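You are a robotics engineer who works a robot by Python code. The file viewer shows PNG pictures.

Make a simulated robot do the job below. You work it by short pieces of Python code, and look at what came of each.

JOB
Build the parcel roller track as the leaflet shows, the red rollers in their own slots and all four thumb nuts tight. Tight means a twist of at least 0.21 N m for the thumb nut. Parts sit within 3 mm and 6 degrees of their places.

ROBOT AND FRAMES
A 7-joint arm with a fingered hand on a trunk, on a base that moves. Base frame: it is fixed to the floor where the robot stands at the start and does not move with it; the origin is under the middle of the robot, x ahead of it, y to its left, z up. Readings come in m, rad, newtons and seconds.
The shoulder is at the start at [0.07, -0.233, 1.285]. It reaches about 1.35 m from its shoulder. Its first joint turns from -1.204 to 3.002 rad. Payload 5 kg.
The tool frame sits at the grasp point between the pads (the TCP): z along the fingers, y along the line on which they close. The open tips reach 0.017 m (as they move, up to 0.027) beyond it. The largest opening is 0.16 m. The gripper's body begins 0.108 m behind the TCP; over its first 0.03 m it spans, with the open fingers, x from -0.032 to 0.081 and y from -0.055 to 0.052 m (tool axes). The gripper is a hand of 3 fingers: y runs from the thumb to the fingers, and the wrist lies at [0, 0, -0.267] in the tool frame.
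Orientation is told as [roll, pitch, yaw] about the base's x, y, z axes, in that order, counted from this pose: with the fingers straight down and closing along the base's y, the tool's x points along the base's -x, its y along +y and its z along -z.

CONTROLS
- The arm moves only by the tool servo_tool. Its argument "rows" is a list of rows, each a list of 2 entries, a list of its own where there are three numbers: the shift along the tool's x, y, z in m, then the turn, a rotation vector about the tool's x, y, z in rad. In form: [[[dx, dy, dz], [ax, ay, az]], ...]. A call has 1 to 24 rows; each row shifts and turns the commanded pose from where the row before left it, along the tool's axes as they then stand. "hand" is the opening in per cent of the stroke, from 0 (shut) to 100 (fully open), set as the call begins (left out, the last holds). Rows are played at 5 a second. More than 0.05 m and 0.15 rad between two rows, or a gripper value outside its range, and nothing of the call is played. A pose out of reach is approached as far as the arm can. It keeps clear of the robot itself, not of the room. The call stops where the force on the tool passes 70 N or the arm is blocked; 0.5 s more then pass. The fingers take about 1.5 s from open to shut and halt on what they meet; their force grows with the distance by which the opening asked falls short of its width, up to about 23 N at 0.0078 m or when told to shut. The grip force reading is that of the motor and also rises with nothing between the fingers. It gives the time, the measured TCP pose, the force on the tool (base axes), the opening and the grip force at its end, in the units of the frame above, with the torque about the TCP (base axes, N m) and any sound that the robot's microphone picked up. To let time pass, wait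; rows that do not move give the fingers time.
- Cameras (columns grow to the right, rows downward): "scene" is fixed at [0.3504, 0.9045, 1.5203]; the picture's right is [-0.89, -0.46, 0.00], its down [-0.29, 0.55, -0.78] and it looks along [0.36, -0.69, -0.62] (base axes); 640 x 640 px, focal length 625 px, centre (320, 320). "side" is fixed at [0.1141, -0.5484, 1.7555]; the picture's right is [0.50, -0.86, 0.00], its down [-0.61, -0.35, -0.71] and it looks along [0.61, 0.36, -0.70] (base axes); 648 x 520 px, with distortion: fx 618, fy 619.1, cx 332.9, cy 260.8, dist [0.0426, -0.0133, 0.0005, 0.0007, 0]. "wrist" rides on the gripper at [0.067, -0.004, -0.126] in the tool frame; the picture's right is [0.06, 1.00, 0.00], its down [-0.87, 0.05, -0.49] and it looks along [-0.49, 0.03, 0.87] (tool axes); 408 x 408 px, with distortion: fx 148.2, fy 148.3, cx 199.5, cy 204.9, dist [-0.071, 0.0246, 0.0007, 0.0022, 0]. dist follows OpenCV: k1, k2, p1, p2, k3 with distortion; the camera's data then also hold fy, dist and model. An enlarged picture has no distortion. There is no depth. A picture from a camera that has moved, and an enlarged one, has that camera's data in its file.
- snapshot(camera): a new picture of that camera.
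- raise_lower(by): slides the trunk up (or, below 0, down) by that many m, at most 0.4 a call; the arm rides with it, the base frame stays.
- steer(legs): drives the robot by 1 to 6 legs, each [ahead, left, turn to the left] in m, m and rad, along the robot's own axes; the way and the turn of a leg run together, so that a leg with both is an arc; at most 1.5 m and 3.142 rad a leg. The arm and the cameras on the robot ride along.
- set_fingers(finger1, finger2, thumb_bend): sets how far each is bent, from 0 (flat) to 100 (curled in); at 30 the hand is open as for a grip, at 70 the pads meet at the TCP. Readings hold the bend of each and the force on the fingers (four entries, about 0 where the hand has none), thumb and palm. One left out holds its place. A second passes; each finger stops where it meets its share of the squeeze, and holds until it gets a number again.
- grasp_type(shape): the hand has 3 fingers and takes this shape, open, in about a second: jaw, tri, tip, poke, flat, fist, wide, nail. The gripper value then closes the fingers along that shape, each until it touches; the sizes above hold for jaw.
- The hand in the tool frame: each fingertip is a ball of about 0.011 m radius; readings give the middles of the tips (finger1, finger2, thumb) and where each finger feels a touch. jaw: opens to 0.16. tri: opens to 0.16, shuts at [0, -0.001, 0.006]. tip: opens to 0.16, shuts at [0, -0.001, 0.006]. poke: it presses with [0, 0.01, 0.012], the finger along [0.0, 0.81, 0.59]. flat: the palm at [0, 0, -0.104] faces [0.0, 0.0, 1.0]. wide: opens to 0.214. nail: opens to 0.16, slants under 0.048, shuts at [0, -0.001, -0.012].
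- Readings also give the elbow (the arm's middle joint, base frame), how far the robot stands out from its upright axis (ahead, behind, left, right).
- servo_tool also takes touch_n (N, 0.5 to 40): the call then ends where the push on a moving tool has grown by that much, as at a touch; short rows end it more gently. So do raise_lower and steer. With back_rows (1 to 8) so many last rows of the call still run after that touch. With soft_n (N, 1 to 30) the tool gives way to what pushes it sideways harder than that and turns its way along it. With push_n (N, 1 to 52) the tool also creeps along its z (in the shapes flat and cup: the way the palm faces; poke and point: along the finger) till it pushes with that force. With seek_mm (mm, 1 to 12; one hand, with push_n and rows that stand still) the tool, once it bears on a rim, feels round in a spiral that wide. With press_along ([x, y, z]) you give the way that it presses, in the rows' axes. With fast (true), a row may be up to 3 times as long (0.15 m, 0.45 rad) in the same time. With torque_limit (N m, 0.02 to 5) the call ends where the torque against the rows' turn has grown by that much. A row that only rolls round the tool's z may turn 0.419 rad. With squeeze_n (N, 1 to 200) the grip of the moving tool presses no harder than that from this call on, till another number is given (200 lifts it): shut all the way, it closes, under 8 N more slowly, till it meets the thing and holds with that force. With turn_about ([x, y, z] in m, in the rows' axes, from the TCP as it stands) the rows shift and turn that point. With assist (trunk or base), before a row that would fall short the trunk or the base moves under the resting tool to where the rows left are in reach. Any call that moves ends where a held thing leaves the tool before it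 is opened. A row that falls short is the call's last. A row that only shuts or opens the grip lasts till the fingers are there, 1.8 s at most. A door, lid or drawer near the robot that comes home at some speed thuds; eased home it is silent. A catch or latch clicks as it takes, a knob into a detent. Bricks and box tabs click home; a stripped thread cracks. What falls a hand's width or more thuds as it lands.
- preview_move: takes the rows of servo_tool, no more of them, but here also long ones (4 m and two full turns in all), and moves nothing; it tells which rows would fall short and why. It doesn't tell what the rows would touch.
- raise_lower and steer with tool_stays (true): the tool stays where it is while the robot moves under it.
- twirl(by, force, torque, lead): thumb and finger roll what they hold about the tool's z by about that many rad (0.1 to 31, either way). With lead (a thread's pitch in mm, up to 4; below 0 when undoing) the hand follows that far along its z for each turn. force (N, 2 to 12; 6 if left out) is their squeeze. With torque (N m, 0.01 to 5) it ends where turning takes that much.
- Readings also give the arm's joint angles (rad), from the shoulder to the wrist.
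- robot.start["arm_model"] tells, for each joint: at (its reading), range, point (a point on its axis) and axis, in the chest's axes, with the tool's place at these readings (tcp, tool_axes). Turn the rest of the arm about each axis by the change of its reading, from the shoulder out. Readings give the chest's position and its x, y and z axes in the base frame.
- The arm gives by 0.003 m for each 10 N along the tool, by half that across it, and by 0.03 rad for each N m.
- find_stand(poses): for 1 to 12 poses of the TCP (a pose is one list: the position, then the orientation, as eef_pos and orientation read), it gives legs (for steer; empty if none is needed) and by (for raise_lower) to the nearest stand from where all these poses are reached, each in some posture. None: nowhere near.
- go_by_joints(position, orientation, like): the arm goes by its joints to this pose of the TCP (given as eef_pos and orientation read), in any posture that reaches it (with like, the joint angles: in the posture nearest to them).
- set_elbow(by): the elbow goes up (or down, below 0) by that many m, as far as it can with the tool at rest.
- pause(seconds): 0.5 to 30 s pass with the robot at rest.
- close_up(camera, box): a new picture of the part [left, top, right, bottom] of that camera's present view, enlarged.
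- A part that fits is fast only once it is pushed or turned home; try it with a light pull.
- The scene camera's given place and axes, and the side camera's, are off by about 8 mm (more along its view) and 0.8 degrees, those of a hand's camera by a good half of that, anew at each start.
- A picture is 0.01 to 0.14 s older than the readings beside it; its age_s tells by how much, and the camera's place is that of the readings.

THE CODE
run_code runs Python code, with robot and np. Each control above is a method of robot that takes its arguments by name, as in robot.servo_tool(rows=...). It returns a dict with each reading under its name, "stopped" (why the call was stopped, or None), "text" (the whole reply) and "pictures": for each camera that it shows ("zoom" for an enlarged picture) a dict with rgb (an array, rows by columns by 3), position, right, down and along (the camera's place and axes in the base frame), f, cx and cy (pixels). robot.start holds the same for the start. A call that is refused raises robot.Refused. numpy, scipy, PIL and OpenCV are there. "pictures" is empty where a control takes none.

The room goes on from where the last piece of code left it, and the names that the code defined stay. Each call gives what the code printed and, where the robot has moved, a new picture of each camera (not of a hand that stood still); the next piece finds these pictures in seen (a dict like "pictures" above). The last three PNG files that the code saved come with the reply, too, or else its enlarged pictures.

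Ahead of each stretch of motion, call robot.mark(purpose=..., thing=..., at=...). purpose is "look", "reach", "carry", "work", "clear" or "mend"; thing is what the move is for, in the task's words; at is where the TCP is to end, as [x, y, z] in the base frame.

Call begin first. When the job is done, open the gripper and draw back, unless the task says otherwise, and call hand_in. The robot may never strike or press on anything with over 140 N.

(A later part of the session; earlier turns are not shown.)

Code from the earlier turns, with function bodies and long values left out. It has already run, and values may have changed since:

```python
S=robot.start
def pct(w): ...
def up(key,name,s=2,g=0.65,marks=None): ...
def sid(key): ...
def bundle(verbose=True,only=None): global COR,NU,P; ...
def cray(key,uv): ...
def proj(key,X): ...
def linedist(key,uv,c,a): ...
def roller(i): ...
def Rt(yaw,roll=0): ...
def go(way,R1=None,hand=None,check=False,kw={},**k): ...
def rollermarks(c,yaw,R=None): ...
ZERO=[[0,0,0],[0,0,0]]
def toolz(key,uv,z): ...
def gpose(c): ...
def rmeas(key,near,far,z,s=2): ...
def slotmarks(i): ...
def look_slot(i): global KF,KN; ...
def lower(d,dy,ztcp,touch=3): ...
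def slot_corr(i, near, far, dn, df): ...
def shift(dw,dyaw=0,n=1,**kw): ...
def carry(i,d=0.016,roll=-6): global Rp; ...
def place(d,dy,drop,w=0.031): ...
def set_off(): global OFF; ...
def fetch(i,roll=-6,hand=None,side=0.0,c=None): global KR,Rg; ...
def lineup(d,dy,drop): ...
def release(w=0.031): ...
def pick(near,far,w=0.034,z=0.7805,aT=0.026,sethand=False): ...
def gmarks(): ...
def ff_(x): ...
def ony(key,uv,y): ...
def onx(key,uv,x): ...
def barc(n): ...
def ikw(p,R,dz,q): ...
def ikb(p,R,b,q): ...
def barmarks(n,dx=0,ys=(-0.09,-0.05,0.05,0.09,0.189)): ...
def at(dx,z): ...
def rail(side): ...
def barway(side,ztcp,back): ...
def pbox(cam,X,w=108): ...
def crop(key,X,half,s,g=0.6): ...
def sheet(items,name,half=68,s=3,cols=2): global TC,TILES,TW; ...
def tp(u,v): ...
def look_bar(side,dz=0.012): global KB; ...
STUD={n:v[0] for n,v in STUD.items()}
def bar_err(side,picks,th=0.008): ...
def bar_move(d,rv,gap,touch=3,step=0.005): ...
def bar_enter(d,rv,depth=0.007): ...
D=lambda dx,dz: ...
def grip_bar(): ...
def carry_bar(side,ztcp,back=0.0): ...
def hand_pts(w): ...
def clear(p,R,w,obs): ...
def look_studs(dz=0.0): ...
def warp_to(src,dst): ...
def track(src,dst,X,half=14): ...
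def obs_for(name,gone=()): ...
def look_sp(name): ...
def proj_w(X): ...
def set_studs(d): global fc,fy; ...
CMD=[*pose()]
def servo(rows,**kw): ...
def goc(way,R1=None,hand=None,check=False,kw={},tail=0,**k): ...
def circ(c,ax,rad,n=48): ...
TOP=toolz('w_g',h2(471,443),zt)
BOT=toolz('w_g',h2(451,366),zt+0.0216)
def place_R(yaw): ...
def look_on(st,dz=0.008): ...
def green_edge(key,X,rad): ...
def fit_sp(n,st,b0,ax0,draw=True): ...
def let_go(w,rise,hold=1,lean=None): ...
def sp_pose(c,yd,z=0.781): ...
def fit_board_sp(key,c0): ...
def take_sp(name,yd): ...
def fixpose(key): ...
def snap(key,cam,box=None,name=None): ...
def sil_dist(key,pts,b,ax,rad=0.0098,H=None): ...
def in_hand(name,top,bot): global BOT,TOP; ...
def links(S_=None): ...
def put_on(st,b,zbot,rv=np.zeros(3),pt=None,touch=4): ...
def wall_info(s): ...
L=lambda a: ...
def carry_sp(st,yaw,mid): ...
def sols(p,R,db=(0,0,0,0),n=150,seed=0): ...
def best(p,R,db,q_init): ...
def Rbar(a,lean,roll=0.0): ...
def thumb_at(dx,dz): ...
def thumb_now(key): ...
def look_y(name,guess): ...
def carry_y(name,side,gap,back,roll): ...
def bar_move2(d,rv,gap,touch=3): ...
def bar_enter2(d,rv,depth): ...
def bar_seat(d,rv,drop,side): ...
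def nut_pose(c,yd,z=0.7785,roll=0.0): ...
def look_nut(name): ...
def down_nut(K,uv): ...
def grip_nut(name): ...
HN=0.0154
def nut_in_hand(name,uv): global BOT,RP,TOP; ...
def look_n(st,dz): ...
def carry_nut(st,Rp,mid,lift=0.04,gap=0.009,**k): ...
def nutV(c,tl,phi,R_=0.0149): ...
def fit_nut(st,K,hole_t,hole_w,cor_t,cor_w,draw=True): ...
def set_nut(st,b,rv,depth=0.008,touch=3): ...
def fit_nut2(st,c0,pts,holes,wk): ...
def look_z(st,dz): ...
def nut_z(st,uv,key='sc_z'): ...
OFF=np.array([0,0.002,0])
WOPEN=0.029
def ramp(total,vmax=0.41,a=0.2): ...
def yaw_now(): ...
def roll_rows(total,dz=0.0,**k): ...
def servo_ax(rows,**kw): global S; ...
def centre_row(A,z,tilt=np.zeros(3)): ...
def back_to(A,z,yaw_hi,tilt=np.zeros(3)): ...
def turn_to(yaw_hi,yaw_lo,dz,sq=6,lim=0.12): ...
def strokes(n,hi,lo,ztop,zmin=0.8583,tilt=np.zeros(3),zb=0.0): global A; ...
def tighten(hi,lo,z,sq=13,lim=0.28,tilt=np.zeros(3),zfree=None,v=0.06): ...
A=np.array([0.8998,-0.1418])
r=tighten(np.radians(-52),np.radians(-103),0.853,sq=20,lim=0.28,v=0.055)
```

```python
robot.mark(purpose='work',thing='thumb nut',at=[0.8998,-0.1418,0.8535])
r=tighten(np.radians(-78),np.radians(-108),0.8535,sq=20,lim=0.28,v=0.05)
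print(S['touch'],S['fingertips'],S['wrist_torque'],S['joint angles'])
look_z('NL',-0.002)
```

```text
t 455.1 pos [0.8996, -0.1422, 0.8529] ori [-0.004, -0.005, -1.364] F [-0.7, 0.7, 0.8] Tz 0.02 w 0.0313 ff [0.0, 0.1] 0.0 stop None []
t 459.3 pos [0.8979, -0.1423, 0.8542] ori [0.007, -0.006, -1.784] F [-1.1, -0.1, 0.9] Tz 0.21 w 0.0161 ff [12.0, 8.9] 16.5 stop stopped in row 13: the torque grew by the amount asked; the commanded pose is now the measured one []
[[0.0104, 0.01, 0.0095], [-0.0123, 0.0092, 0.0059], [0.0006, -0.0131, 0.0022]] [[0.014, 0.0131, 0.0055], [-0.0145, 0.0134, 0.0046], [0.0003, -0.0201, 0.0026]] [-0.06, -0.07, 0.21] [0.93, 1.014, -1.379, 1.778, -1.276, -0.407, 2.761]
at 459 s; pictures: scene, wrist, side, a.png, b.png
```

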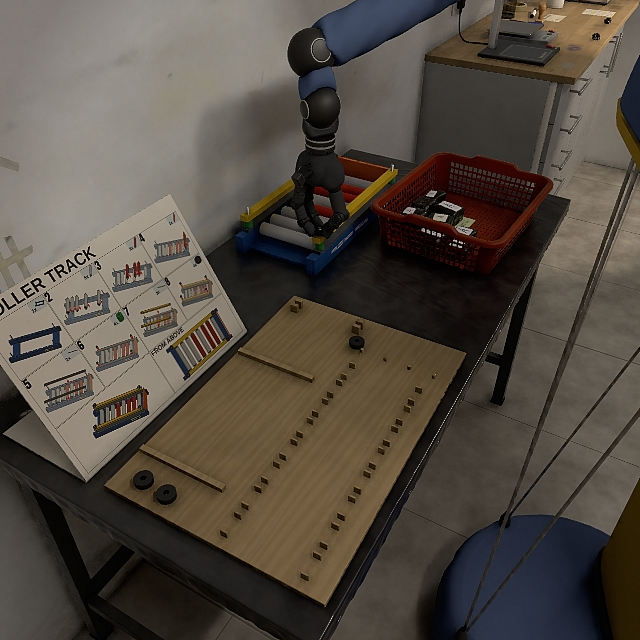

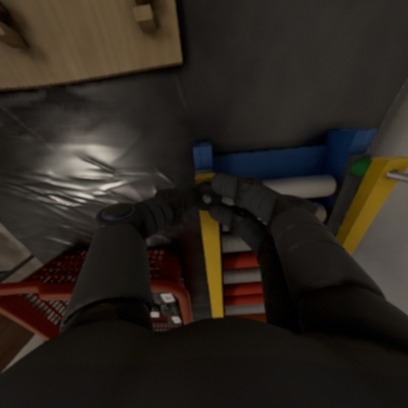

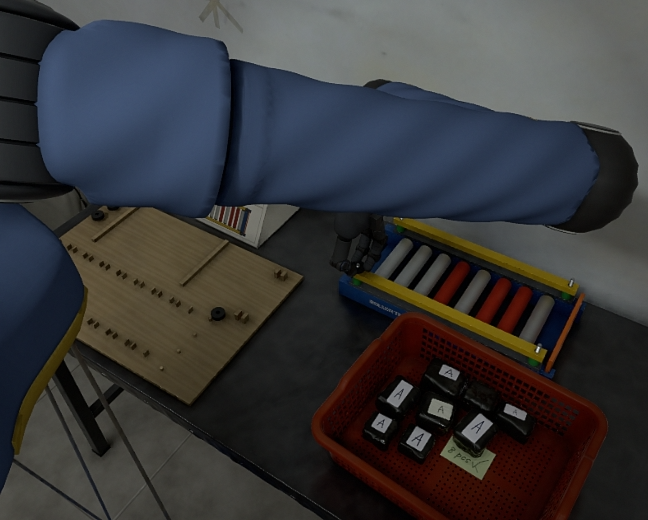

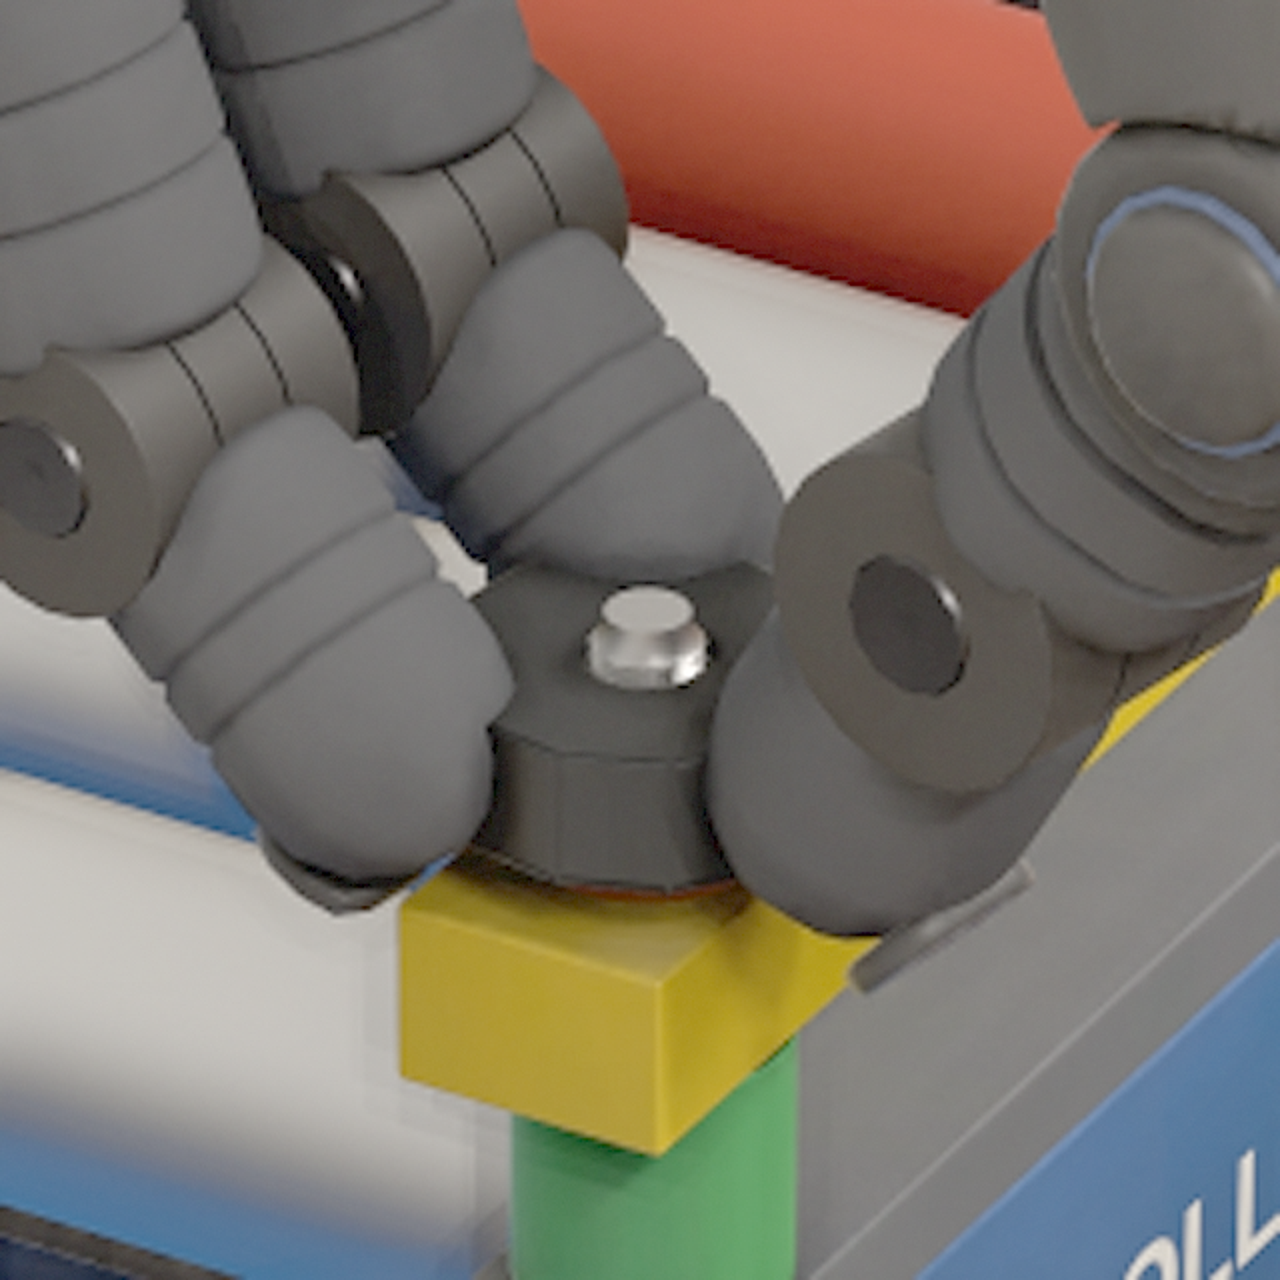

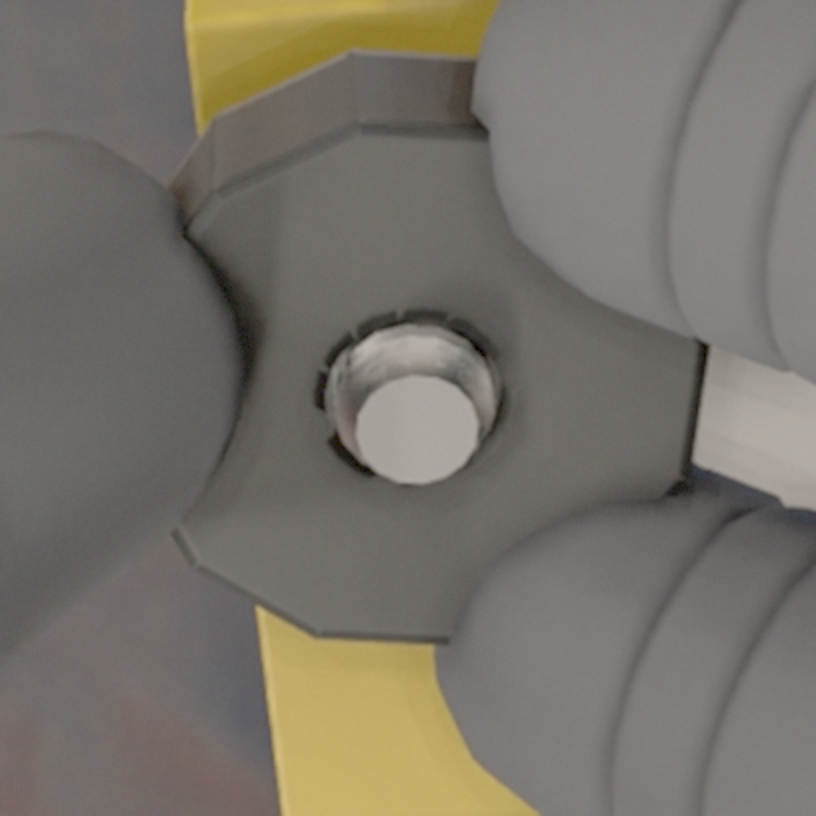

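```python
for i in range(6):
    r=robot.pause(seconds=0.5); S=r
    print(r['clock'],r['wrist_torque'],r['ft_force'],r['finger forces'],r['touch'],r['orientation'])
print(r['text'])
X=STUD['NL']+np.array([0.006,-0.015,-0.016])
snap('w_z','wrist',[180,180,250,250]); up('w_z','b.png',2,g=0.45)
snap('sd_z','side',pbox('sd0',X,40)); up('sd_z','c.png',2,g=0.5)
```

```text
459.9 [-0.08, -0.05, 0.24] [-0.2, 0.2, -0.8] [12.1, 8.6, 0.0, 0.1, 16.3, 0.0] [[0.0094, 0.0104, 0.0087], [-0.0118, 0.0094, 0.006], [0.0008, -0.0127, 0.0029]] [0.01, -0.006, -1.782]
460.4 [-0.01, -0.04, 0.2] [0.3, 1.3, -0.1] [12.2, 8.7, 0.0, 0.1, 16.1, 0.1] [[0.0097, 0.0103, 0.0086], [-0.0115, 0.0084, 0.0061], [0.0006, -0.0124, 0.0033]] [0.01, -0.006, -1.782]
460.9 [-0.03, -0.01, 0.17] [0.1, 1.0, -0.1] [11.3, 9.0, 0.1, 0.1, 15.6, 0.0] [[0.0098, 0.0103, 0.0086], [-0.0121, 0.0093, 0.0048], [0.0017, -0.0131, 0.0028]] [0.01, -0.006, -1.782]
461.4 [-0.03, -0.06, 0.22] [-0.5, 1.3, -0.1] [11.1, 8.9, 0.0, 0.0, 15.5, 0.0] [[0.0098, 0.0104, 0.008], [-0.0114, 0.0091, 0.0051], [0.0007, -0.0132, 0.0024]] [0.008, -0.006, -1.782]
461.9 [-0.03, -0.05, 0.16] [-0.3, 0.4, -0.2] [11.1, 8.9, 0.0, 0.0, 15.6, 0.0] [[0.0101, 0.0096, 0.0079], [-0.0123, 0.0089, 0.0059], [0.001, -0.0122, 0.0026]] [0.008, -0.006, -1.782]
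462.4 [-0.02, -0.02, 0.2] [0.2, 1.1, -0.5] [11.1, 8.9, 0.1, 0.1, 15.5, 0.0] [[0.0095, 0.0103, 0.0085], [-0.0123, 0.0092, 0.006], [0.0009, -0.0131, 0.0035]] [0.008, -0.006, -1.782]
clock: 462.4
eef_pos: [0.8978, -0.1423, 0.8542]
orientation: [0.008, -0.006, -1.782]
ft_force: [0.2, 1.1, -0.5]
mean force: [0.21, 0.6, 0.41]
wrist_torque: [-0.02, -0.02, 0.2]
width: 0.0166
gripper_force: 20.3
shape: tip
bend: [69.0, 69.0, 65.0]
finger forces: [11.1, 8.9, 0.1, 0.1, 15.5, 0.0]
fingertips: [[0.014, 0.0131, 0.0055], [-0.0145, 0.0134, 0.0046], [-0.0003, -0.0185, 0.0029]]
touch: [[0.0095, 0.0103, 0.0085], [-0.0123, 0.0092, 0.006], [0.0009, -0.0131, 0.0035]]
joint angles: [0.93, 1.014, -1.379, 1.778, -1.276, -0.407, 2.763]
elbow: [0.7046, -0.4939, 1.3432]
trunk travel left (down, up): [-0.923, 0.017]
robot x, y, heading: [0.1726, 0.0601, 0.301]
stands out: [0.727, 0.28, 0.28, 0.788]
chest position: [0.1829, 0.0536, 1.5328]
chest axes: [[0.9541, 0.2996, -0.0037], [-0.2996, 0.9541, 0.0051], [0.0051, -0.0038, 1.0]]
stops so far: 1
at 462 s; pictures: scene, wrist, side, b.png, c.png
```

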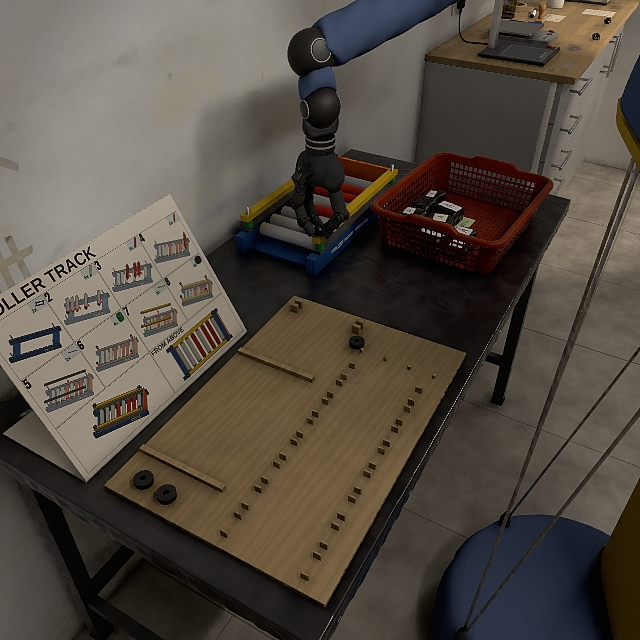

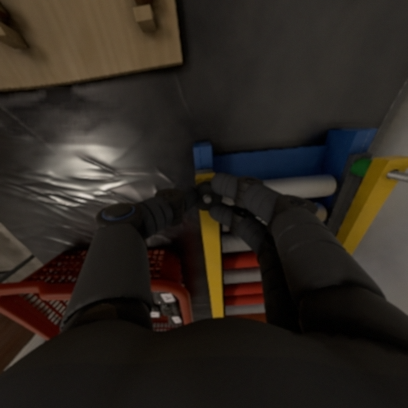

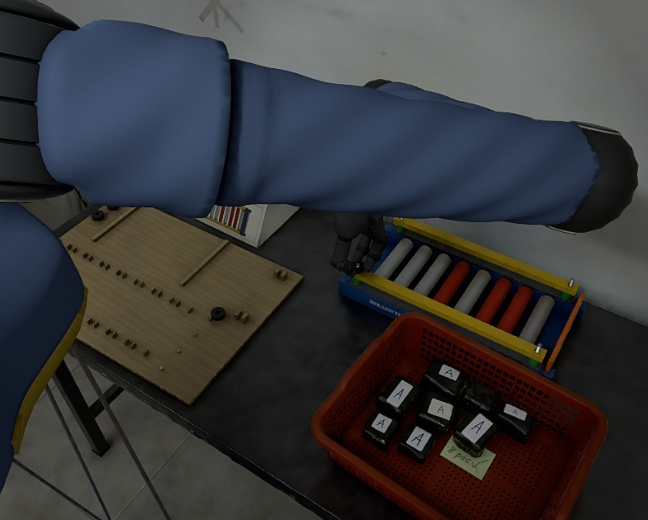

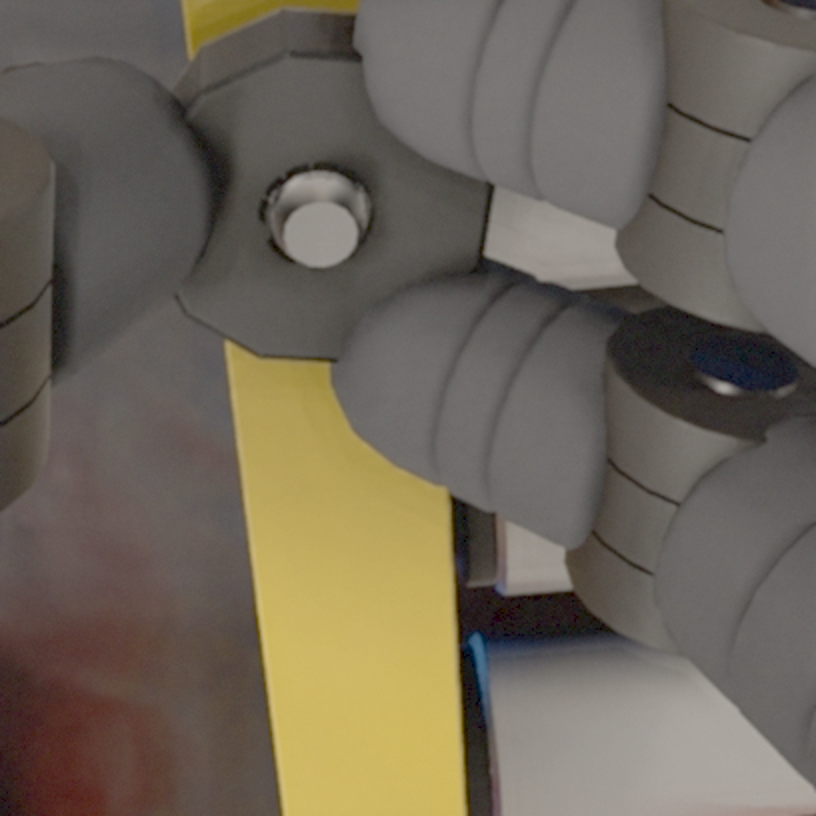

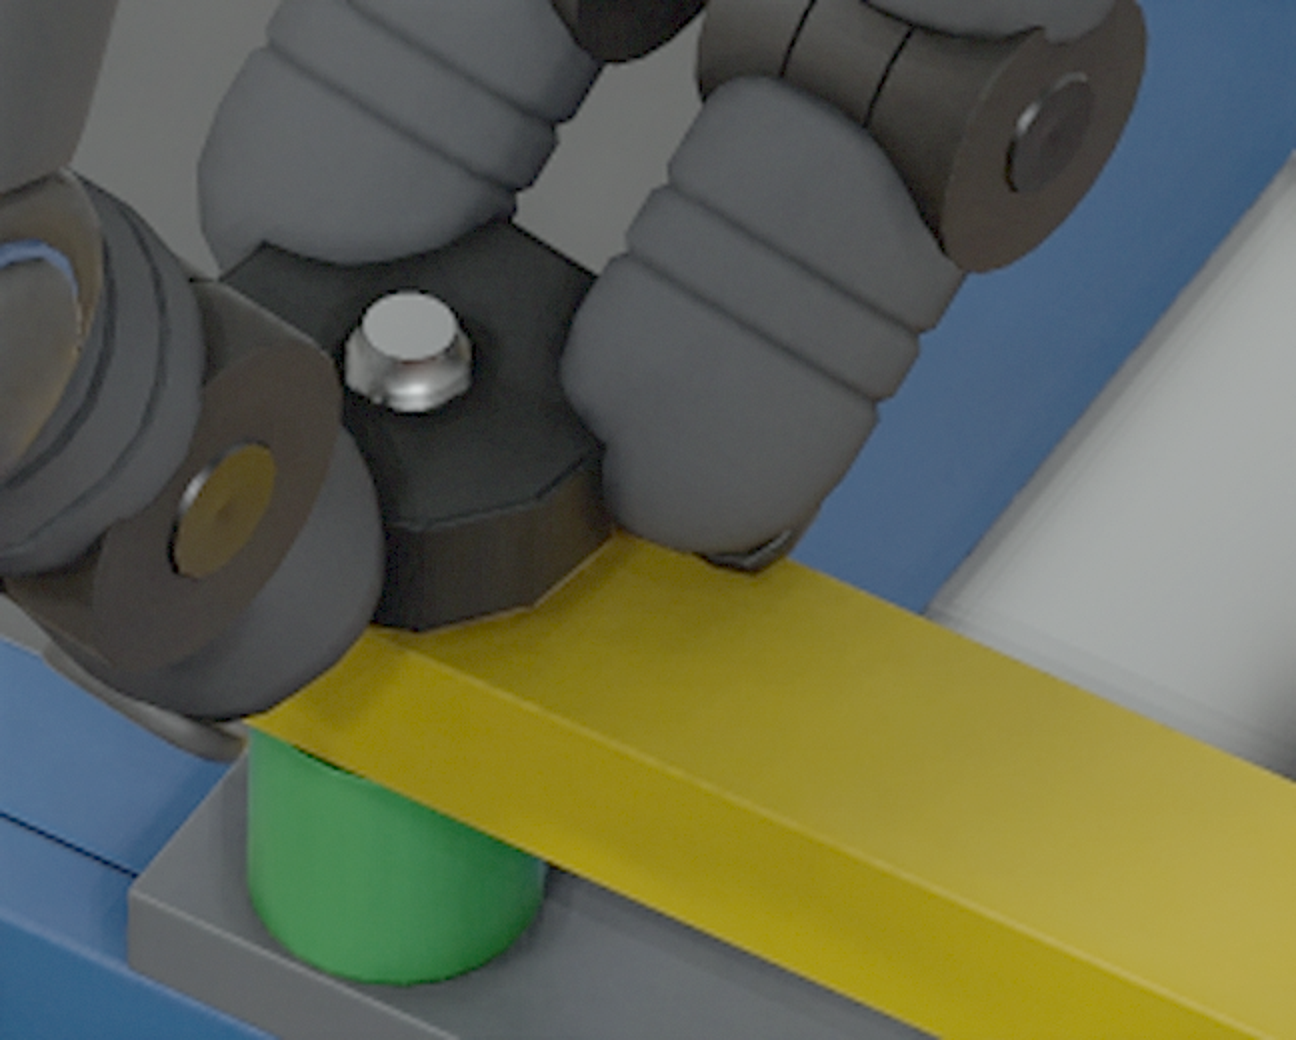

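```python
def static_T(n=4):
    global S
    v=[]
    for i in range(n):
        S=robot.pause(seconds=0.5); v.append(S['wrist_torque'][2])
    print('static Tz',v,np.round(np.mean(v),3),S['finger forces'],S['touch'],S['fingertips'],S['eef_pos'],np.round(np.degrees(S['orientation'][2]),1))
A=np.array([0.8998,-0.1418])
robot.mark(purpose='work',thing='thumb nut',at=[0.8998,-0.1418,0.8535])
r=tighten(np.radians(-82),np.radians(-96),0.8535,sq=24,lim=0.32,v=0.05)
print(S['touch'],S['fingertips'],S['wrist_torque'],S['gripper_force'])
static_T(3)
look_z('NL',-0.002)
snap('sd_z','side',pbox('sd0',X,40)); up('sd_z','c.png',2,g=0.5)
```

```text
t 463.9 pos [0.8975, -0.1423, 0.8533] ori [0.002, -0.002, -1.435] F [0.5, -0.4, 0.4] Tz 0.01 w 0.0292 ff [0.0, 0.0] 0.0 stop None []
t 466.4 pos [0.8989, -0.1425, 0.8519] ori [-0.002, 0.002, -1.67] F [0.4, -2.4, -0.4] Tz 0.2 w 0.0171 ff [12.1, 12.7] 20.2 stop None []
[[0.0101, 0.0104, 0.0053], [-0.0107, 0.0113, 0.006], [-0.0002, -0.0134, 0.0043]] [[0.0145, 0.0146, 0.005], [-0.0154, 0.0158, 0.0058], [0.0001, -0.0213, 0.004]] [-0.08, 0.01, 0.2] 22.7
static Tz [0.2, 0.15, 0.16] 0.17 [12.0, 13.0, 0.0, 0.0, 20.2, 0.0] [[0.0099, 0.0095, 0.0051], [-0.0105, 0.0107, 0.0056], [0.0001, -0.0129, 0.0044]] [[0.0145, 0.0146, 0.005], [-0.0154, 0.0158, 0.0058], [0.0001, -0.0213, 0.004]] [0.899, -0.1424, 0.8519] -95.7
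at 468 s; pictures: scene, wrist, side, a.png, b.png, c.png
```

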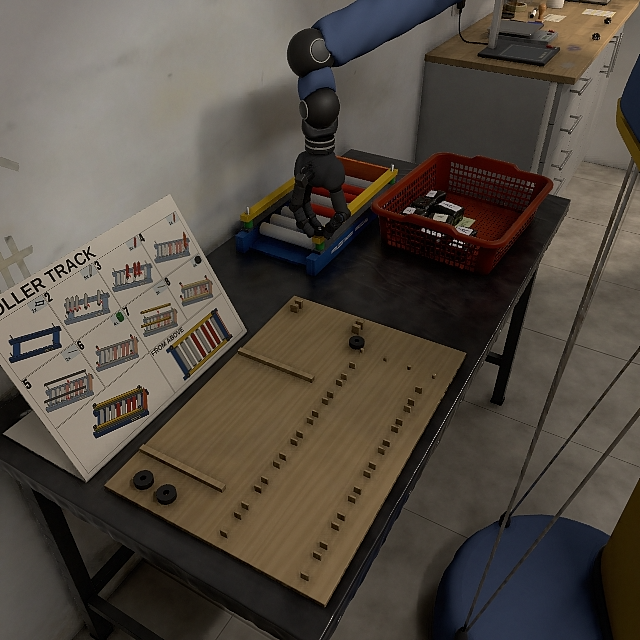

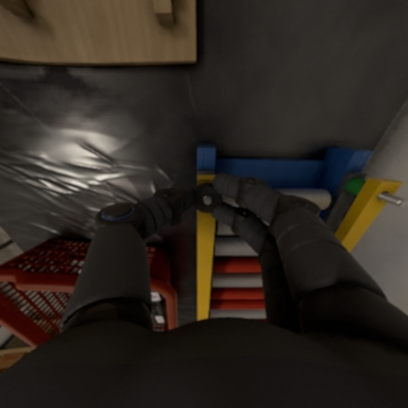

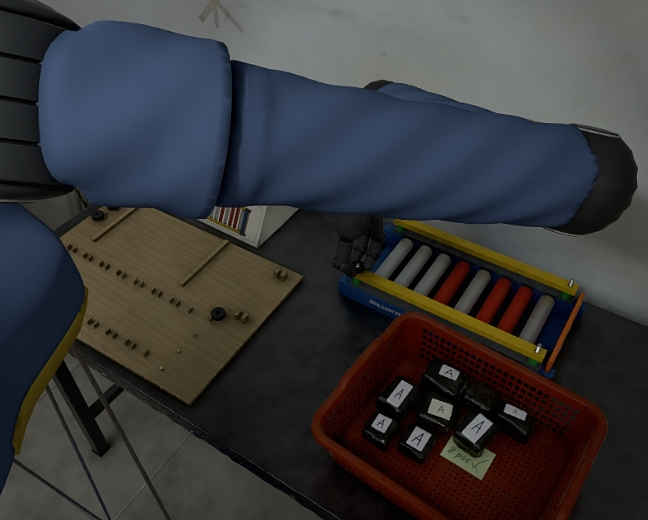

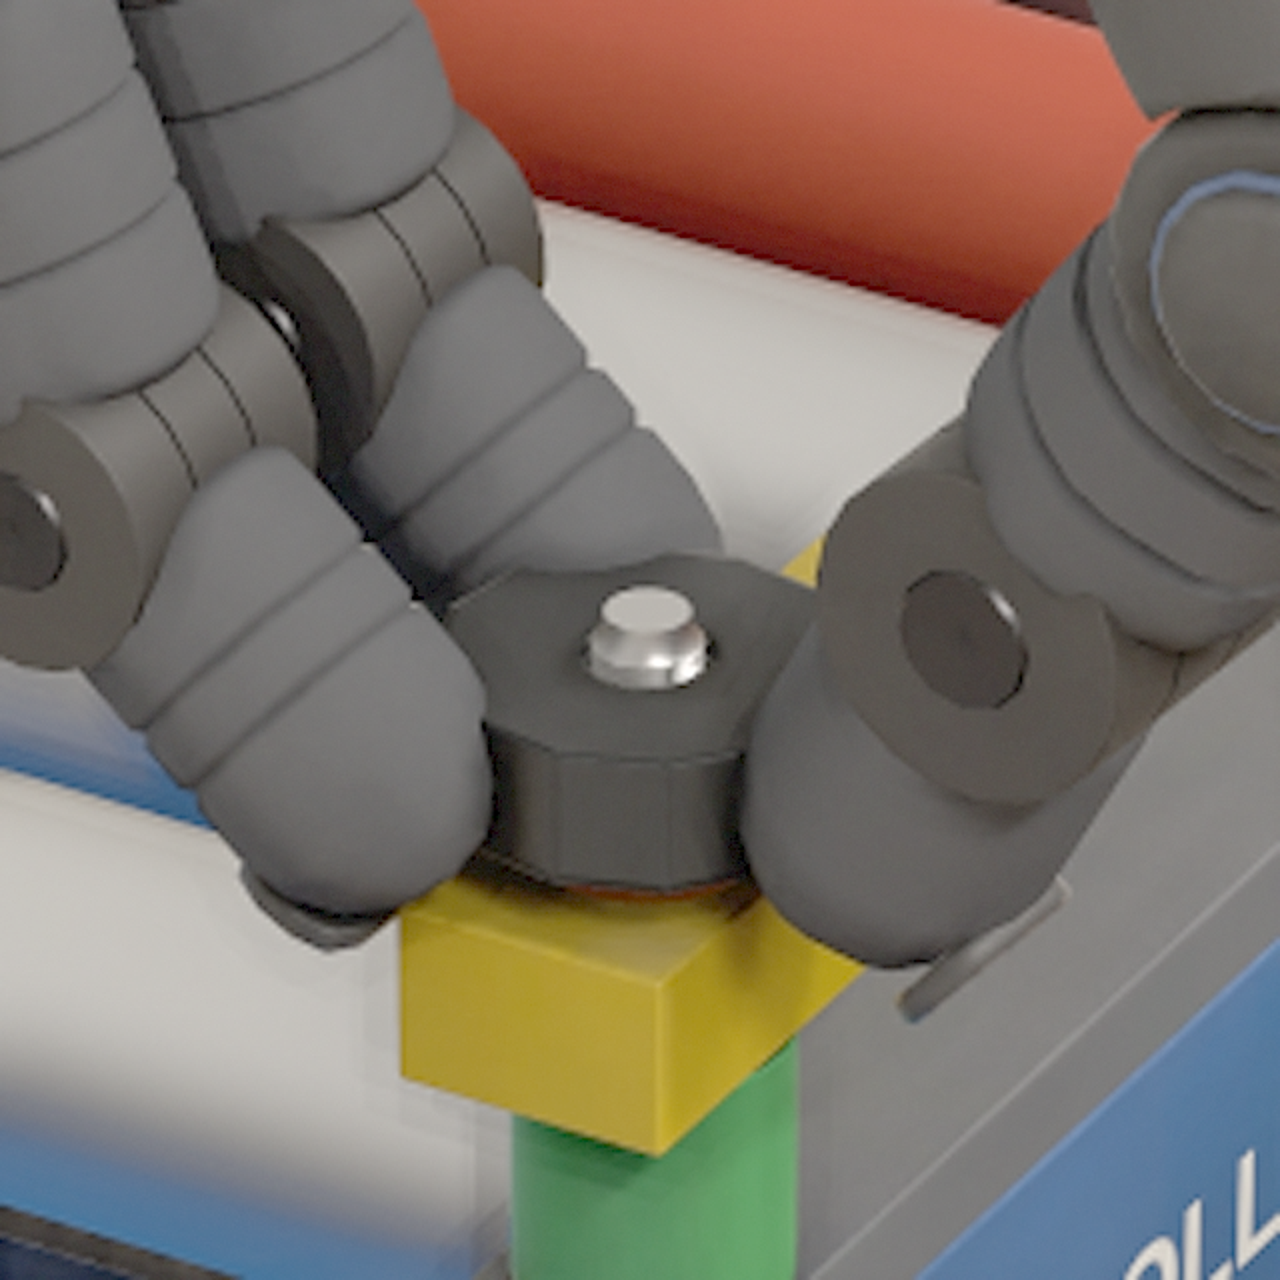

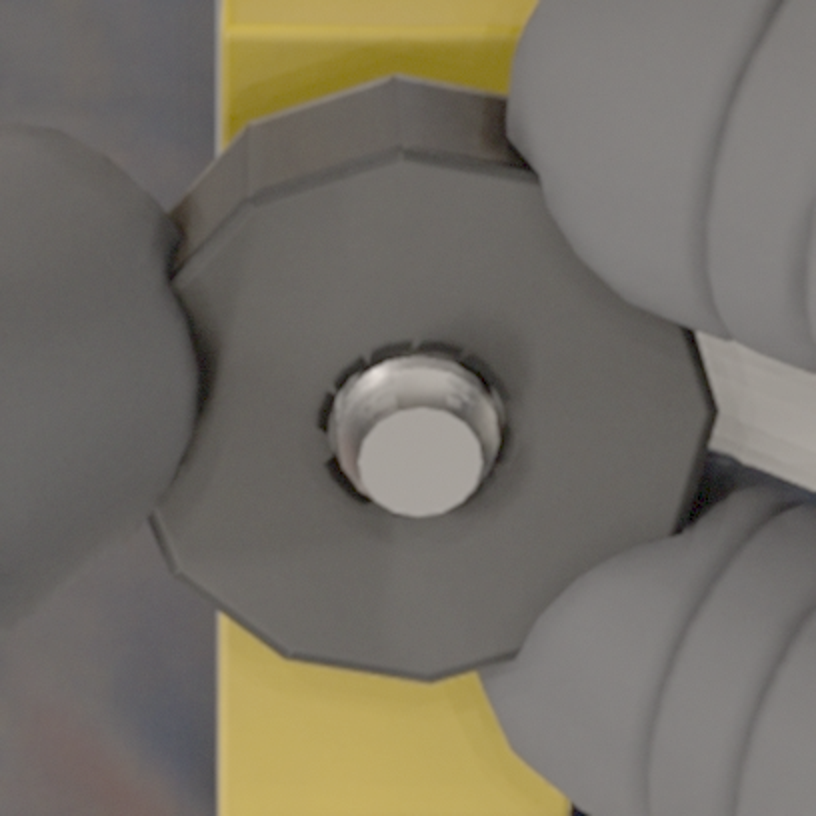

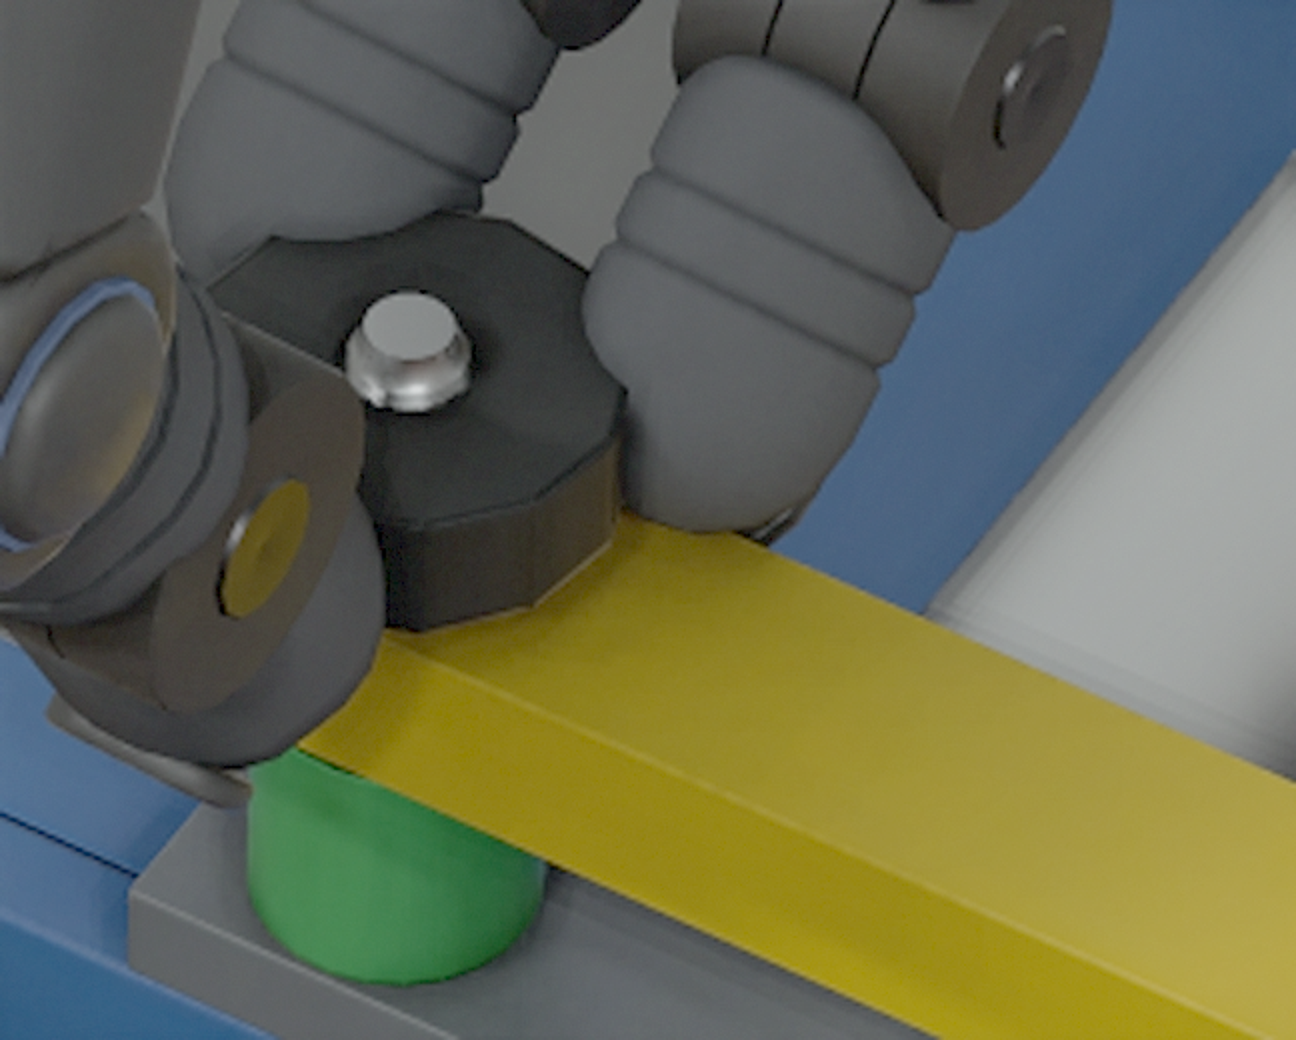

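```python
r=servo_ax([[[0,0,0],[0,0,0.028]]]*2,torque_limit=0.2)
print(S['touch'])
static_T(3)
look_z('NL',-0.002)
snap('sd_z','side',pbox('sd0',X,40)); up('sd_z','c.png',2,g=0.5)
```

```text
t 469.4 pos [0.8987, -0.1423, 0.8526] ori [-0.002, 0.0, -1.732] F [-0.9, 4.0, -3.0] Tz 0.34 w 0.0168 ff [12.7, 11.8] 20.0 stop None []
[[0.0099, 0.0104, 0.0059], [-0.0127, 0.0124, 0.0096], [0.0003, -0.0134, 0.004]]
static Tz [0.25, 0.29, 0.3] 0.28 [12.8, 12.3, 0.0, 0.1, 19.8, 0.0] [[0.0098, 0.0096, 0.0055], [-0.0138, 0.0116, 0.0106], [-0.0001, -0.0134, 0.0044]] [[0.0142, 0.0151, 0.0061], [-0.015, 0.0167, 0.0059], [0.0001, -0.0213, 0.004]] [0.8987, -0.1422, 0.8526] -99.2
at 471 s; pictures: scene, wrist, side, a.png, b.png, c.png
```

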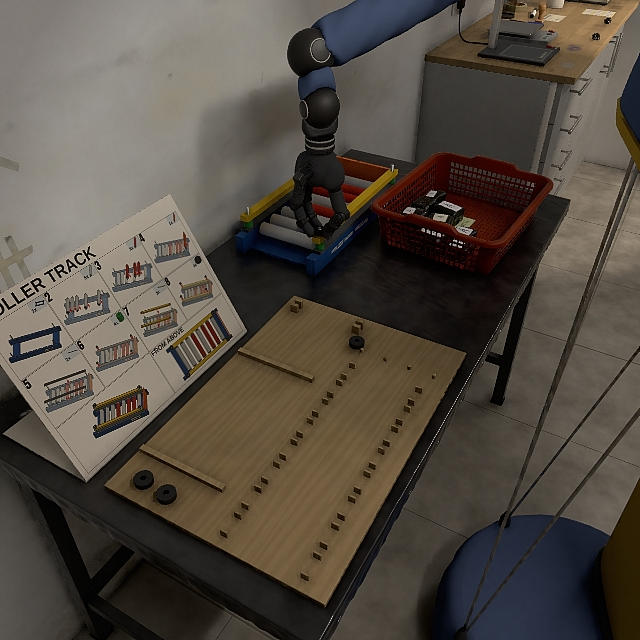

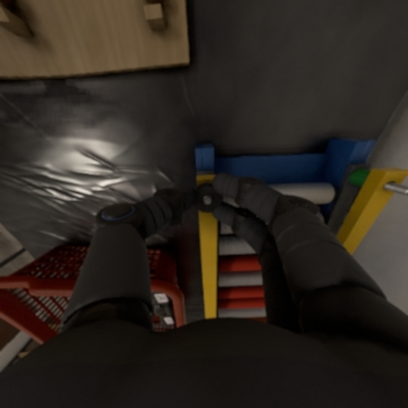

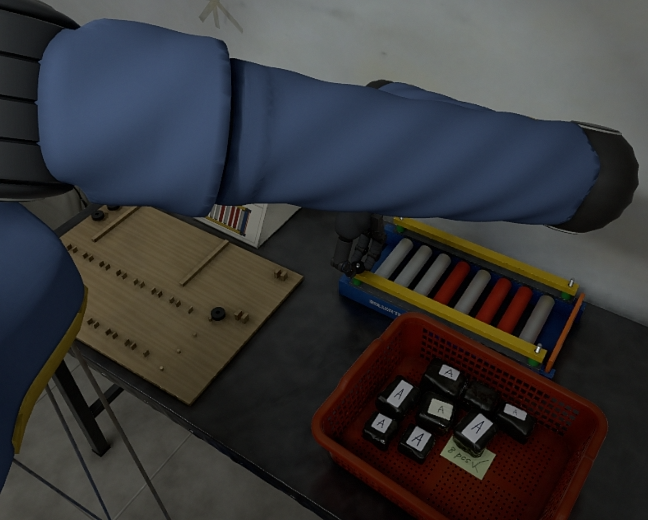

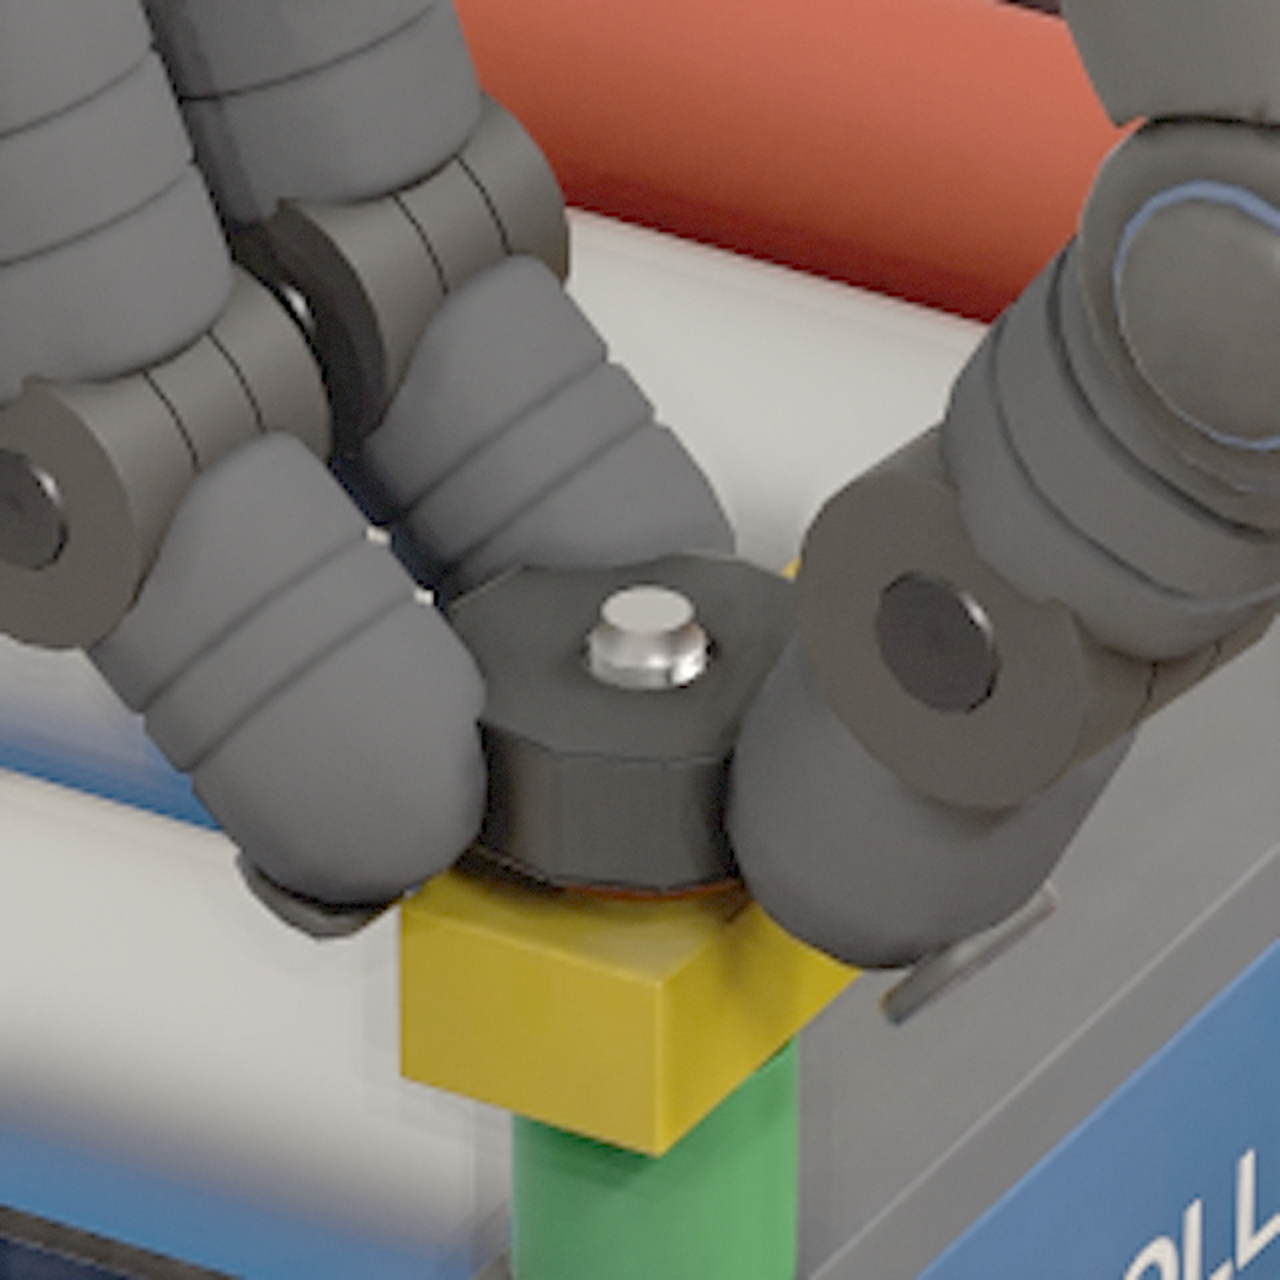

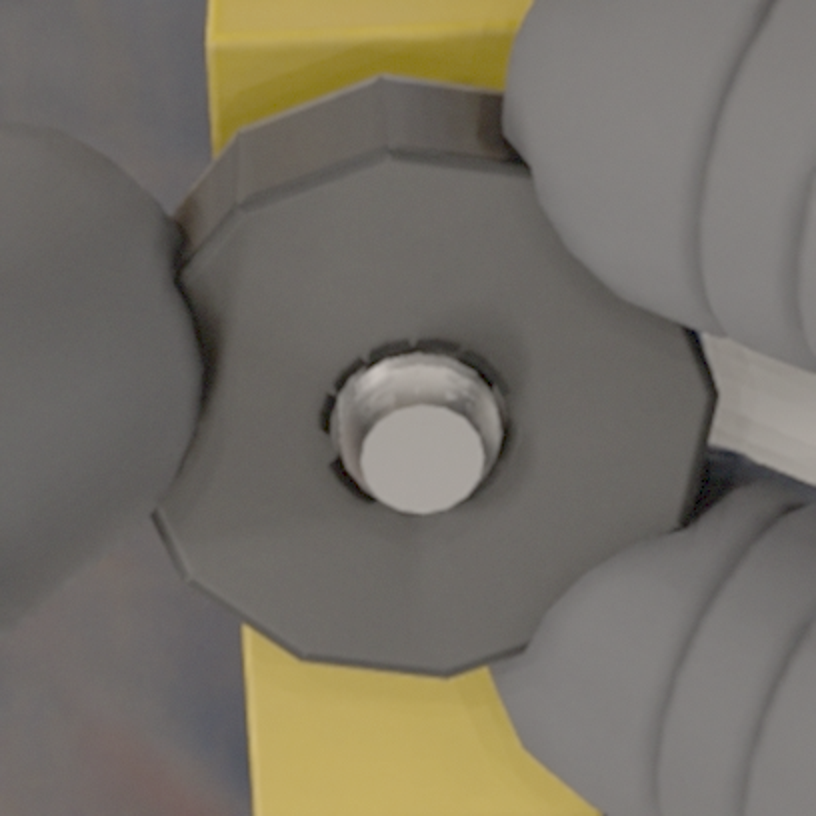

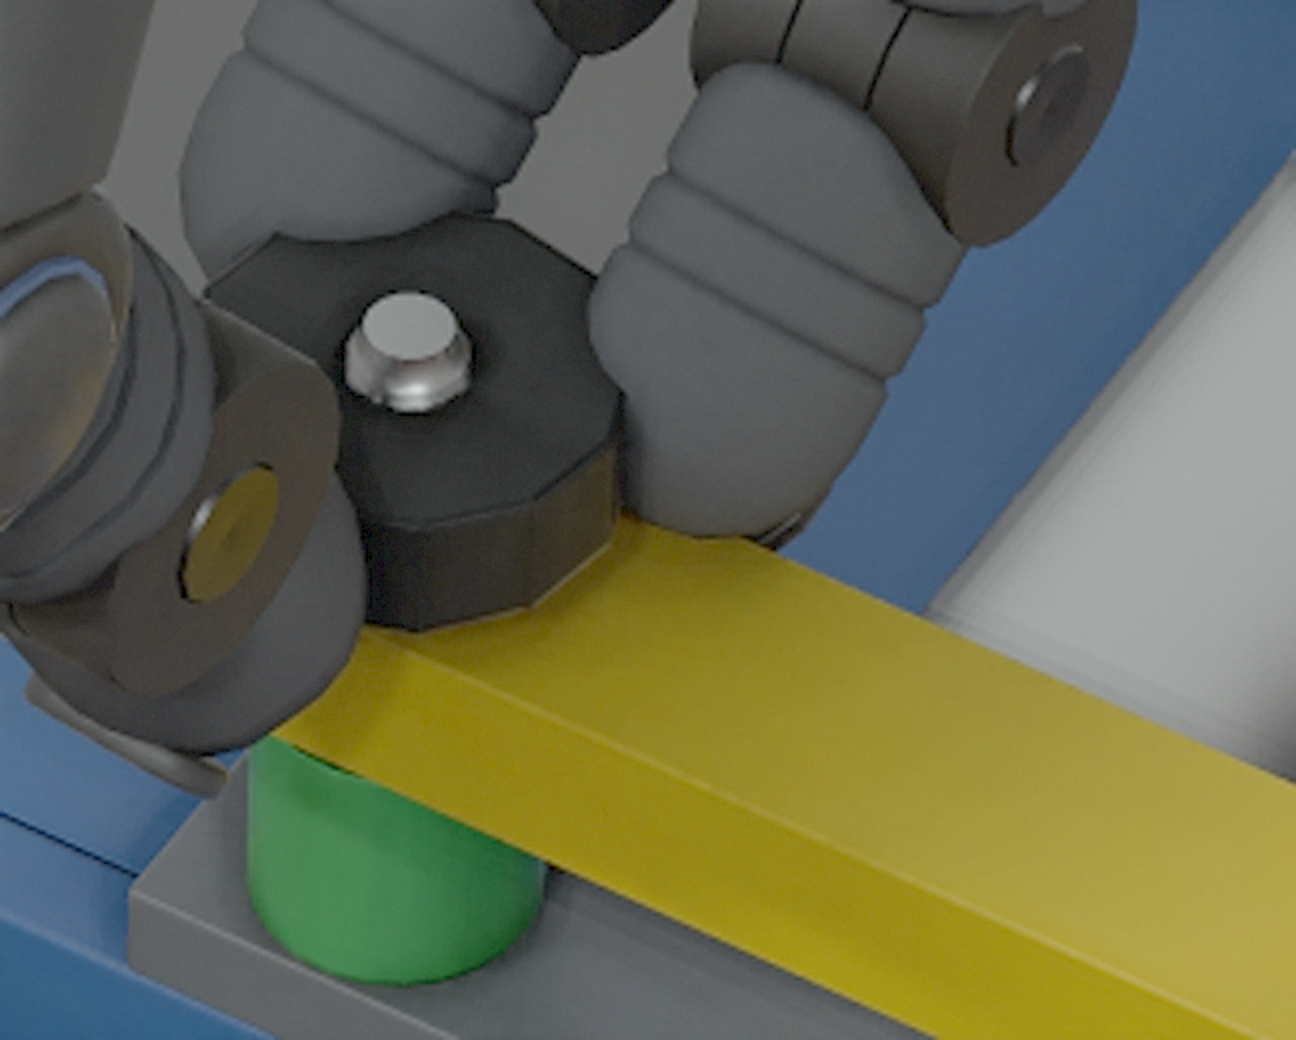

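```python
def tighten2(hi,lo,z,sq=24,lim=0.30,tilt=np.zeros(3),v=0.06):
    r=back_to(A,z,hi,tilt)
    if r['stopped']: return r
    r=servo_ax([ZERO,ZERO],hand=0,squeeze_n=sq); print('  grip',S['gripper_force'],S['touch'],S['fingertips'])
    r=servo_ax(roll_rows(hi-lo,0,vmax=v,a=v/2)[:24],torque_limit=lim); print('  end',S['touch'],S['fingertips'])
    return r
robot.mark(purpose='work',thing='thumb nut',at=[0.8998,-0.1418,0.857])
r=tighten2(np.radians(-58),np.radians(-105),0.857)
static_T(2)
look_z('NL',-0.002)
snap('sd_z','side',pbox('sd0',X,40)); up('sd_z','c.png',2,g=0.5)
```

```text
t 472.8 pos [0.8983, -0.142, 0.857] ori [0.0, -0.003, -1.021] F [0.0, -0.4, -0.2] Tz -0.01 w 0.0284 ff [0.1, 0.1] 0.0 stop None []
t 474.1 pos [0.8992, -0.1421, 0.857] ori [0.002, -0.003, -1.017] F [-1.4, -0.7, -0.2] Tz 0.08 w 0.0188 ff [8.9, 9.5] 19.9 stop None []
  grip 23.1 [[0.0087, 0.0107, 0.0064], [-0.0095, 0.0103, 0.0066], [0.0004, -0.0138, 0.0044]] [[0.0151, 0.0158, 0.0052], [-0.0143, 0.0159, 0.006], [0.0, -0.0226, 0.0044]]
t 475.8 pos [0.8989, -0.142, 0.8569] ori [0.002, 0.001, -1.213] F [1.2, -0.4, -0.1] Tz 0.28 w 0.0188 ff [14.0, 10.9] 21.9 stop stopped in row 5: the torque grew by the amount asked; the commanded pose is now the measured one []
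  end [[0.0084, 0.0126, 0.0052], [-0.0105, 0.0099, 0.0062], [0.0015, -0.0139, 0.0047]] [[0.0146, 0.0159, 0.0057], [-0.0152, 0.0167, 0.0071], [0.0, -0.0226, 0.0044]]
static Tz [0.33, 0.3] 0.315 [14.4, 10.9, 0.0, 0.1, 21.5, 0.0] [[0.009, 0.0119, 0.0052], [-0.0108, 0.0105, 0.0067], [0.0023, -0.0145, 0.0055]] [[0.0146, 0.0159, 0.0057], [-0.0152, 0.0167, 0.0071], [0.0, -0.0226, 0.0044]] [0.8989, -0.142, 0.8569] -69.5
at 477 s; pictures: scene, wrist, side, a.png, b.png, c.png
```

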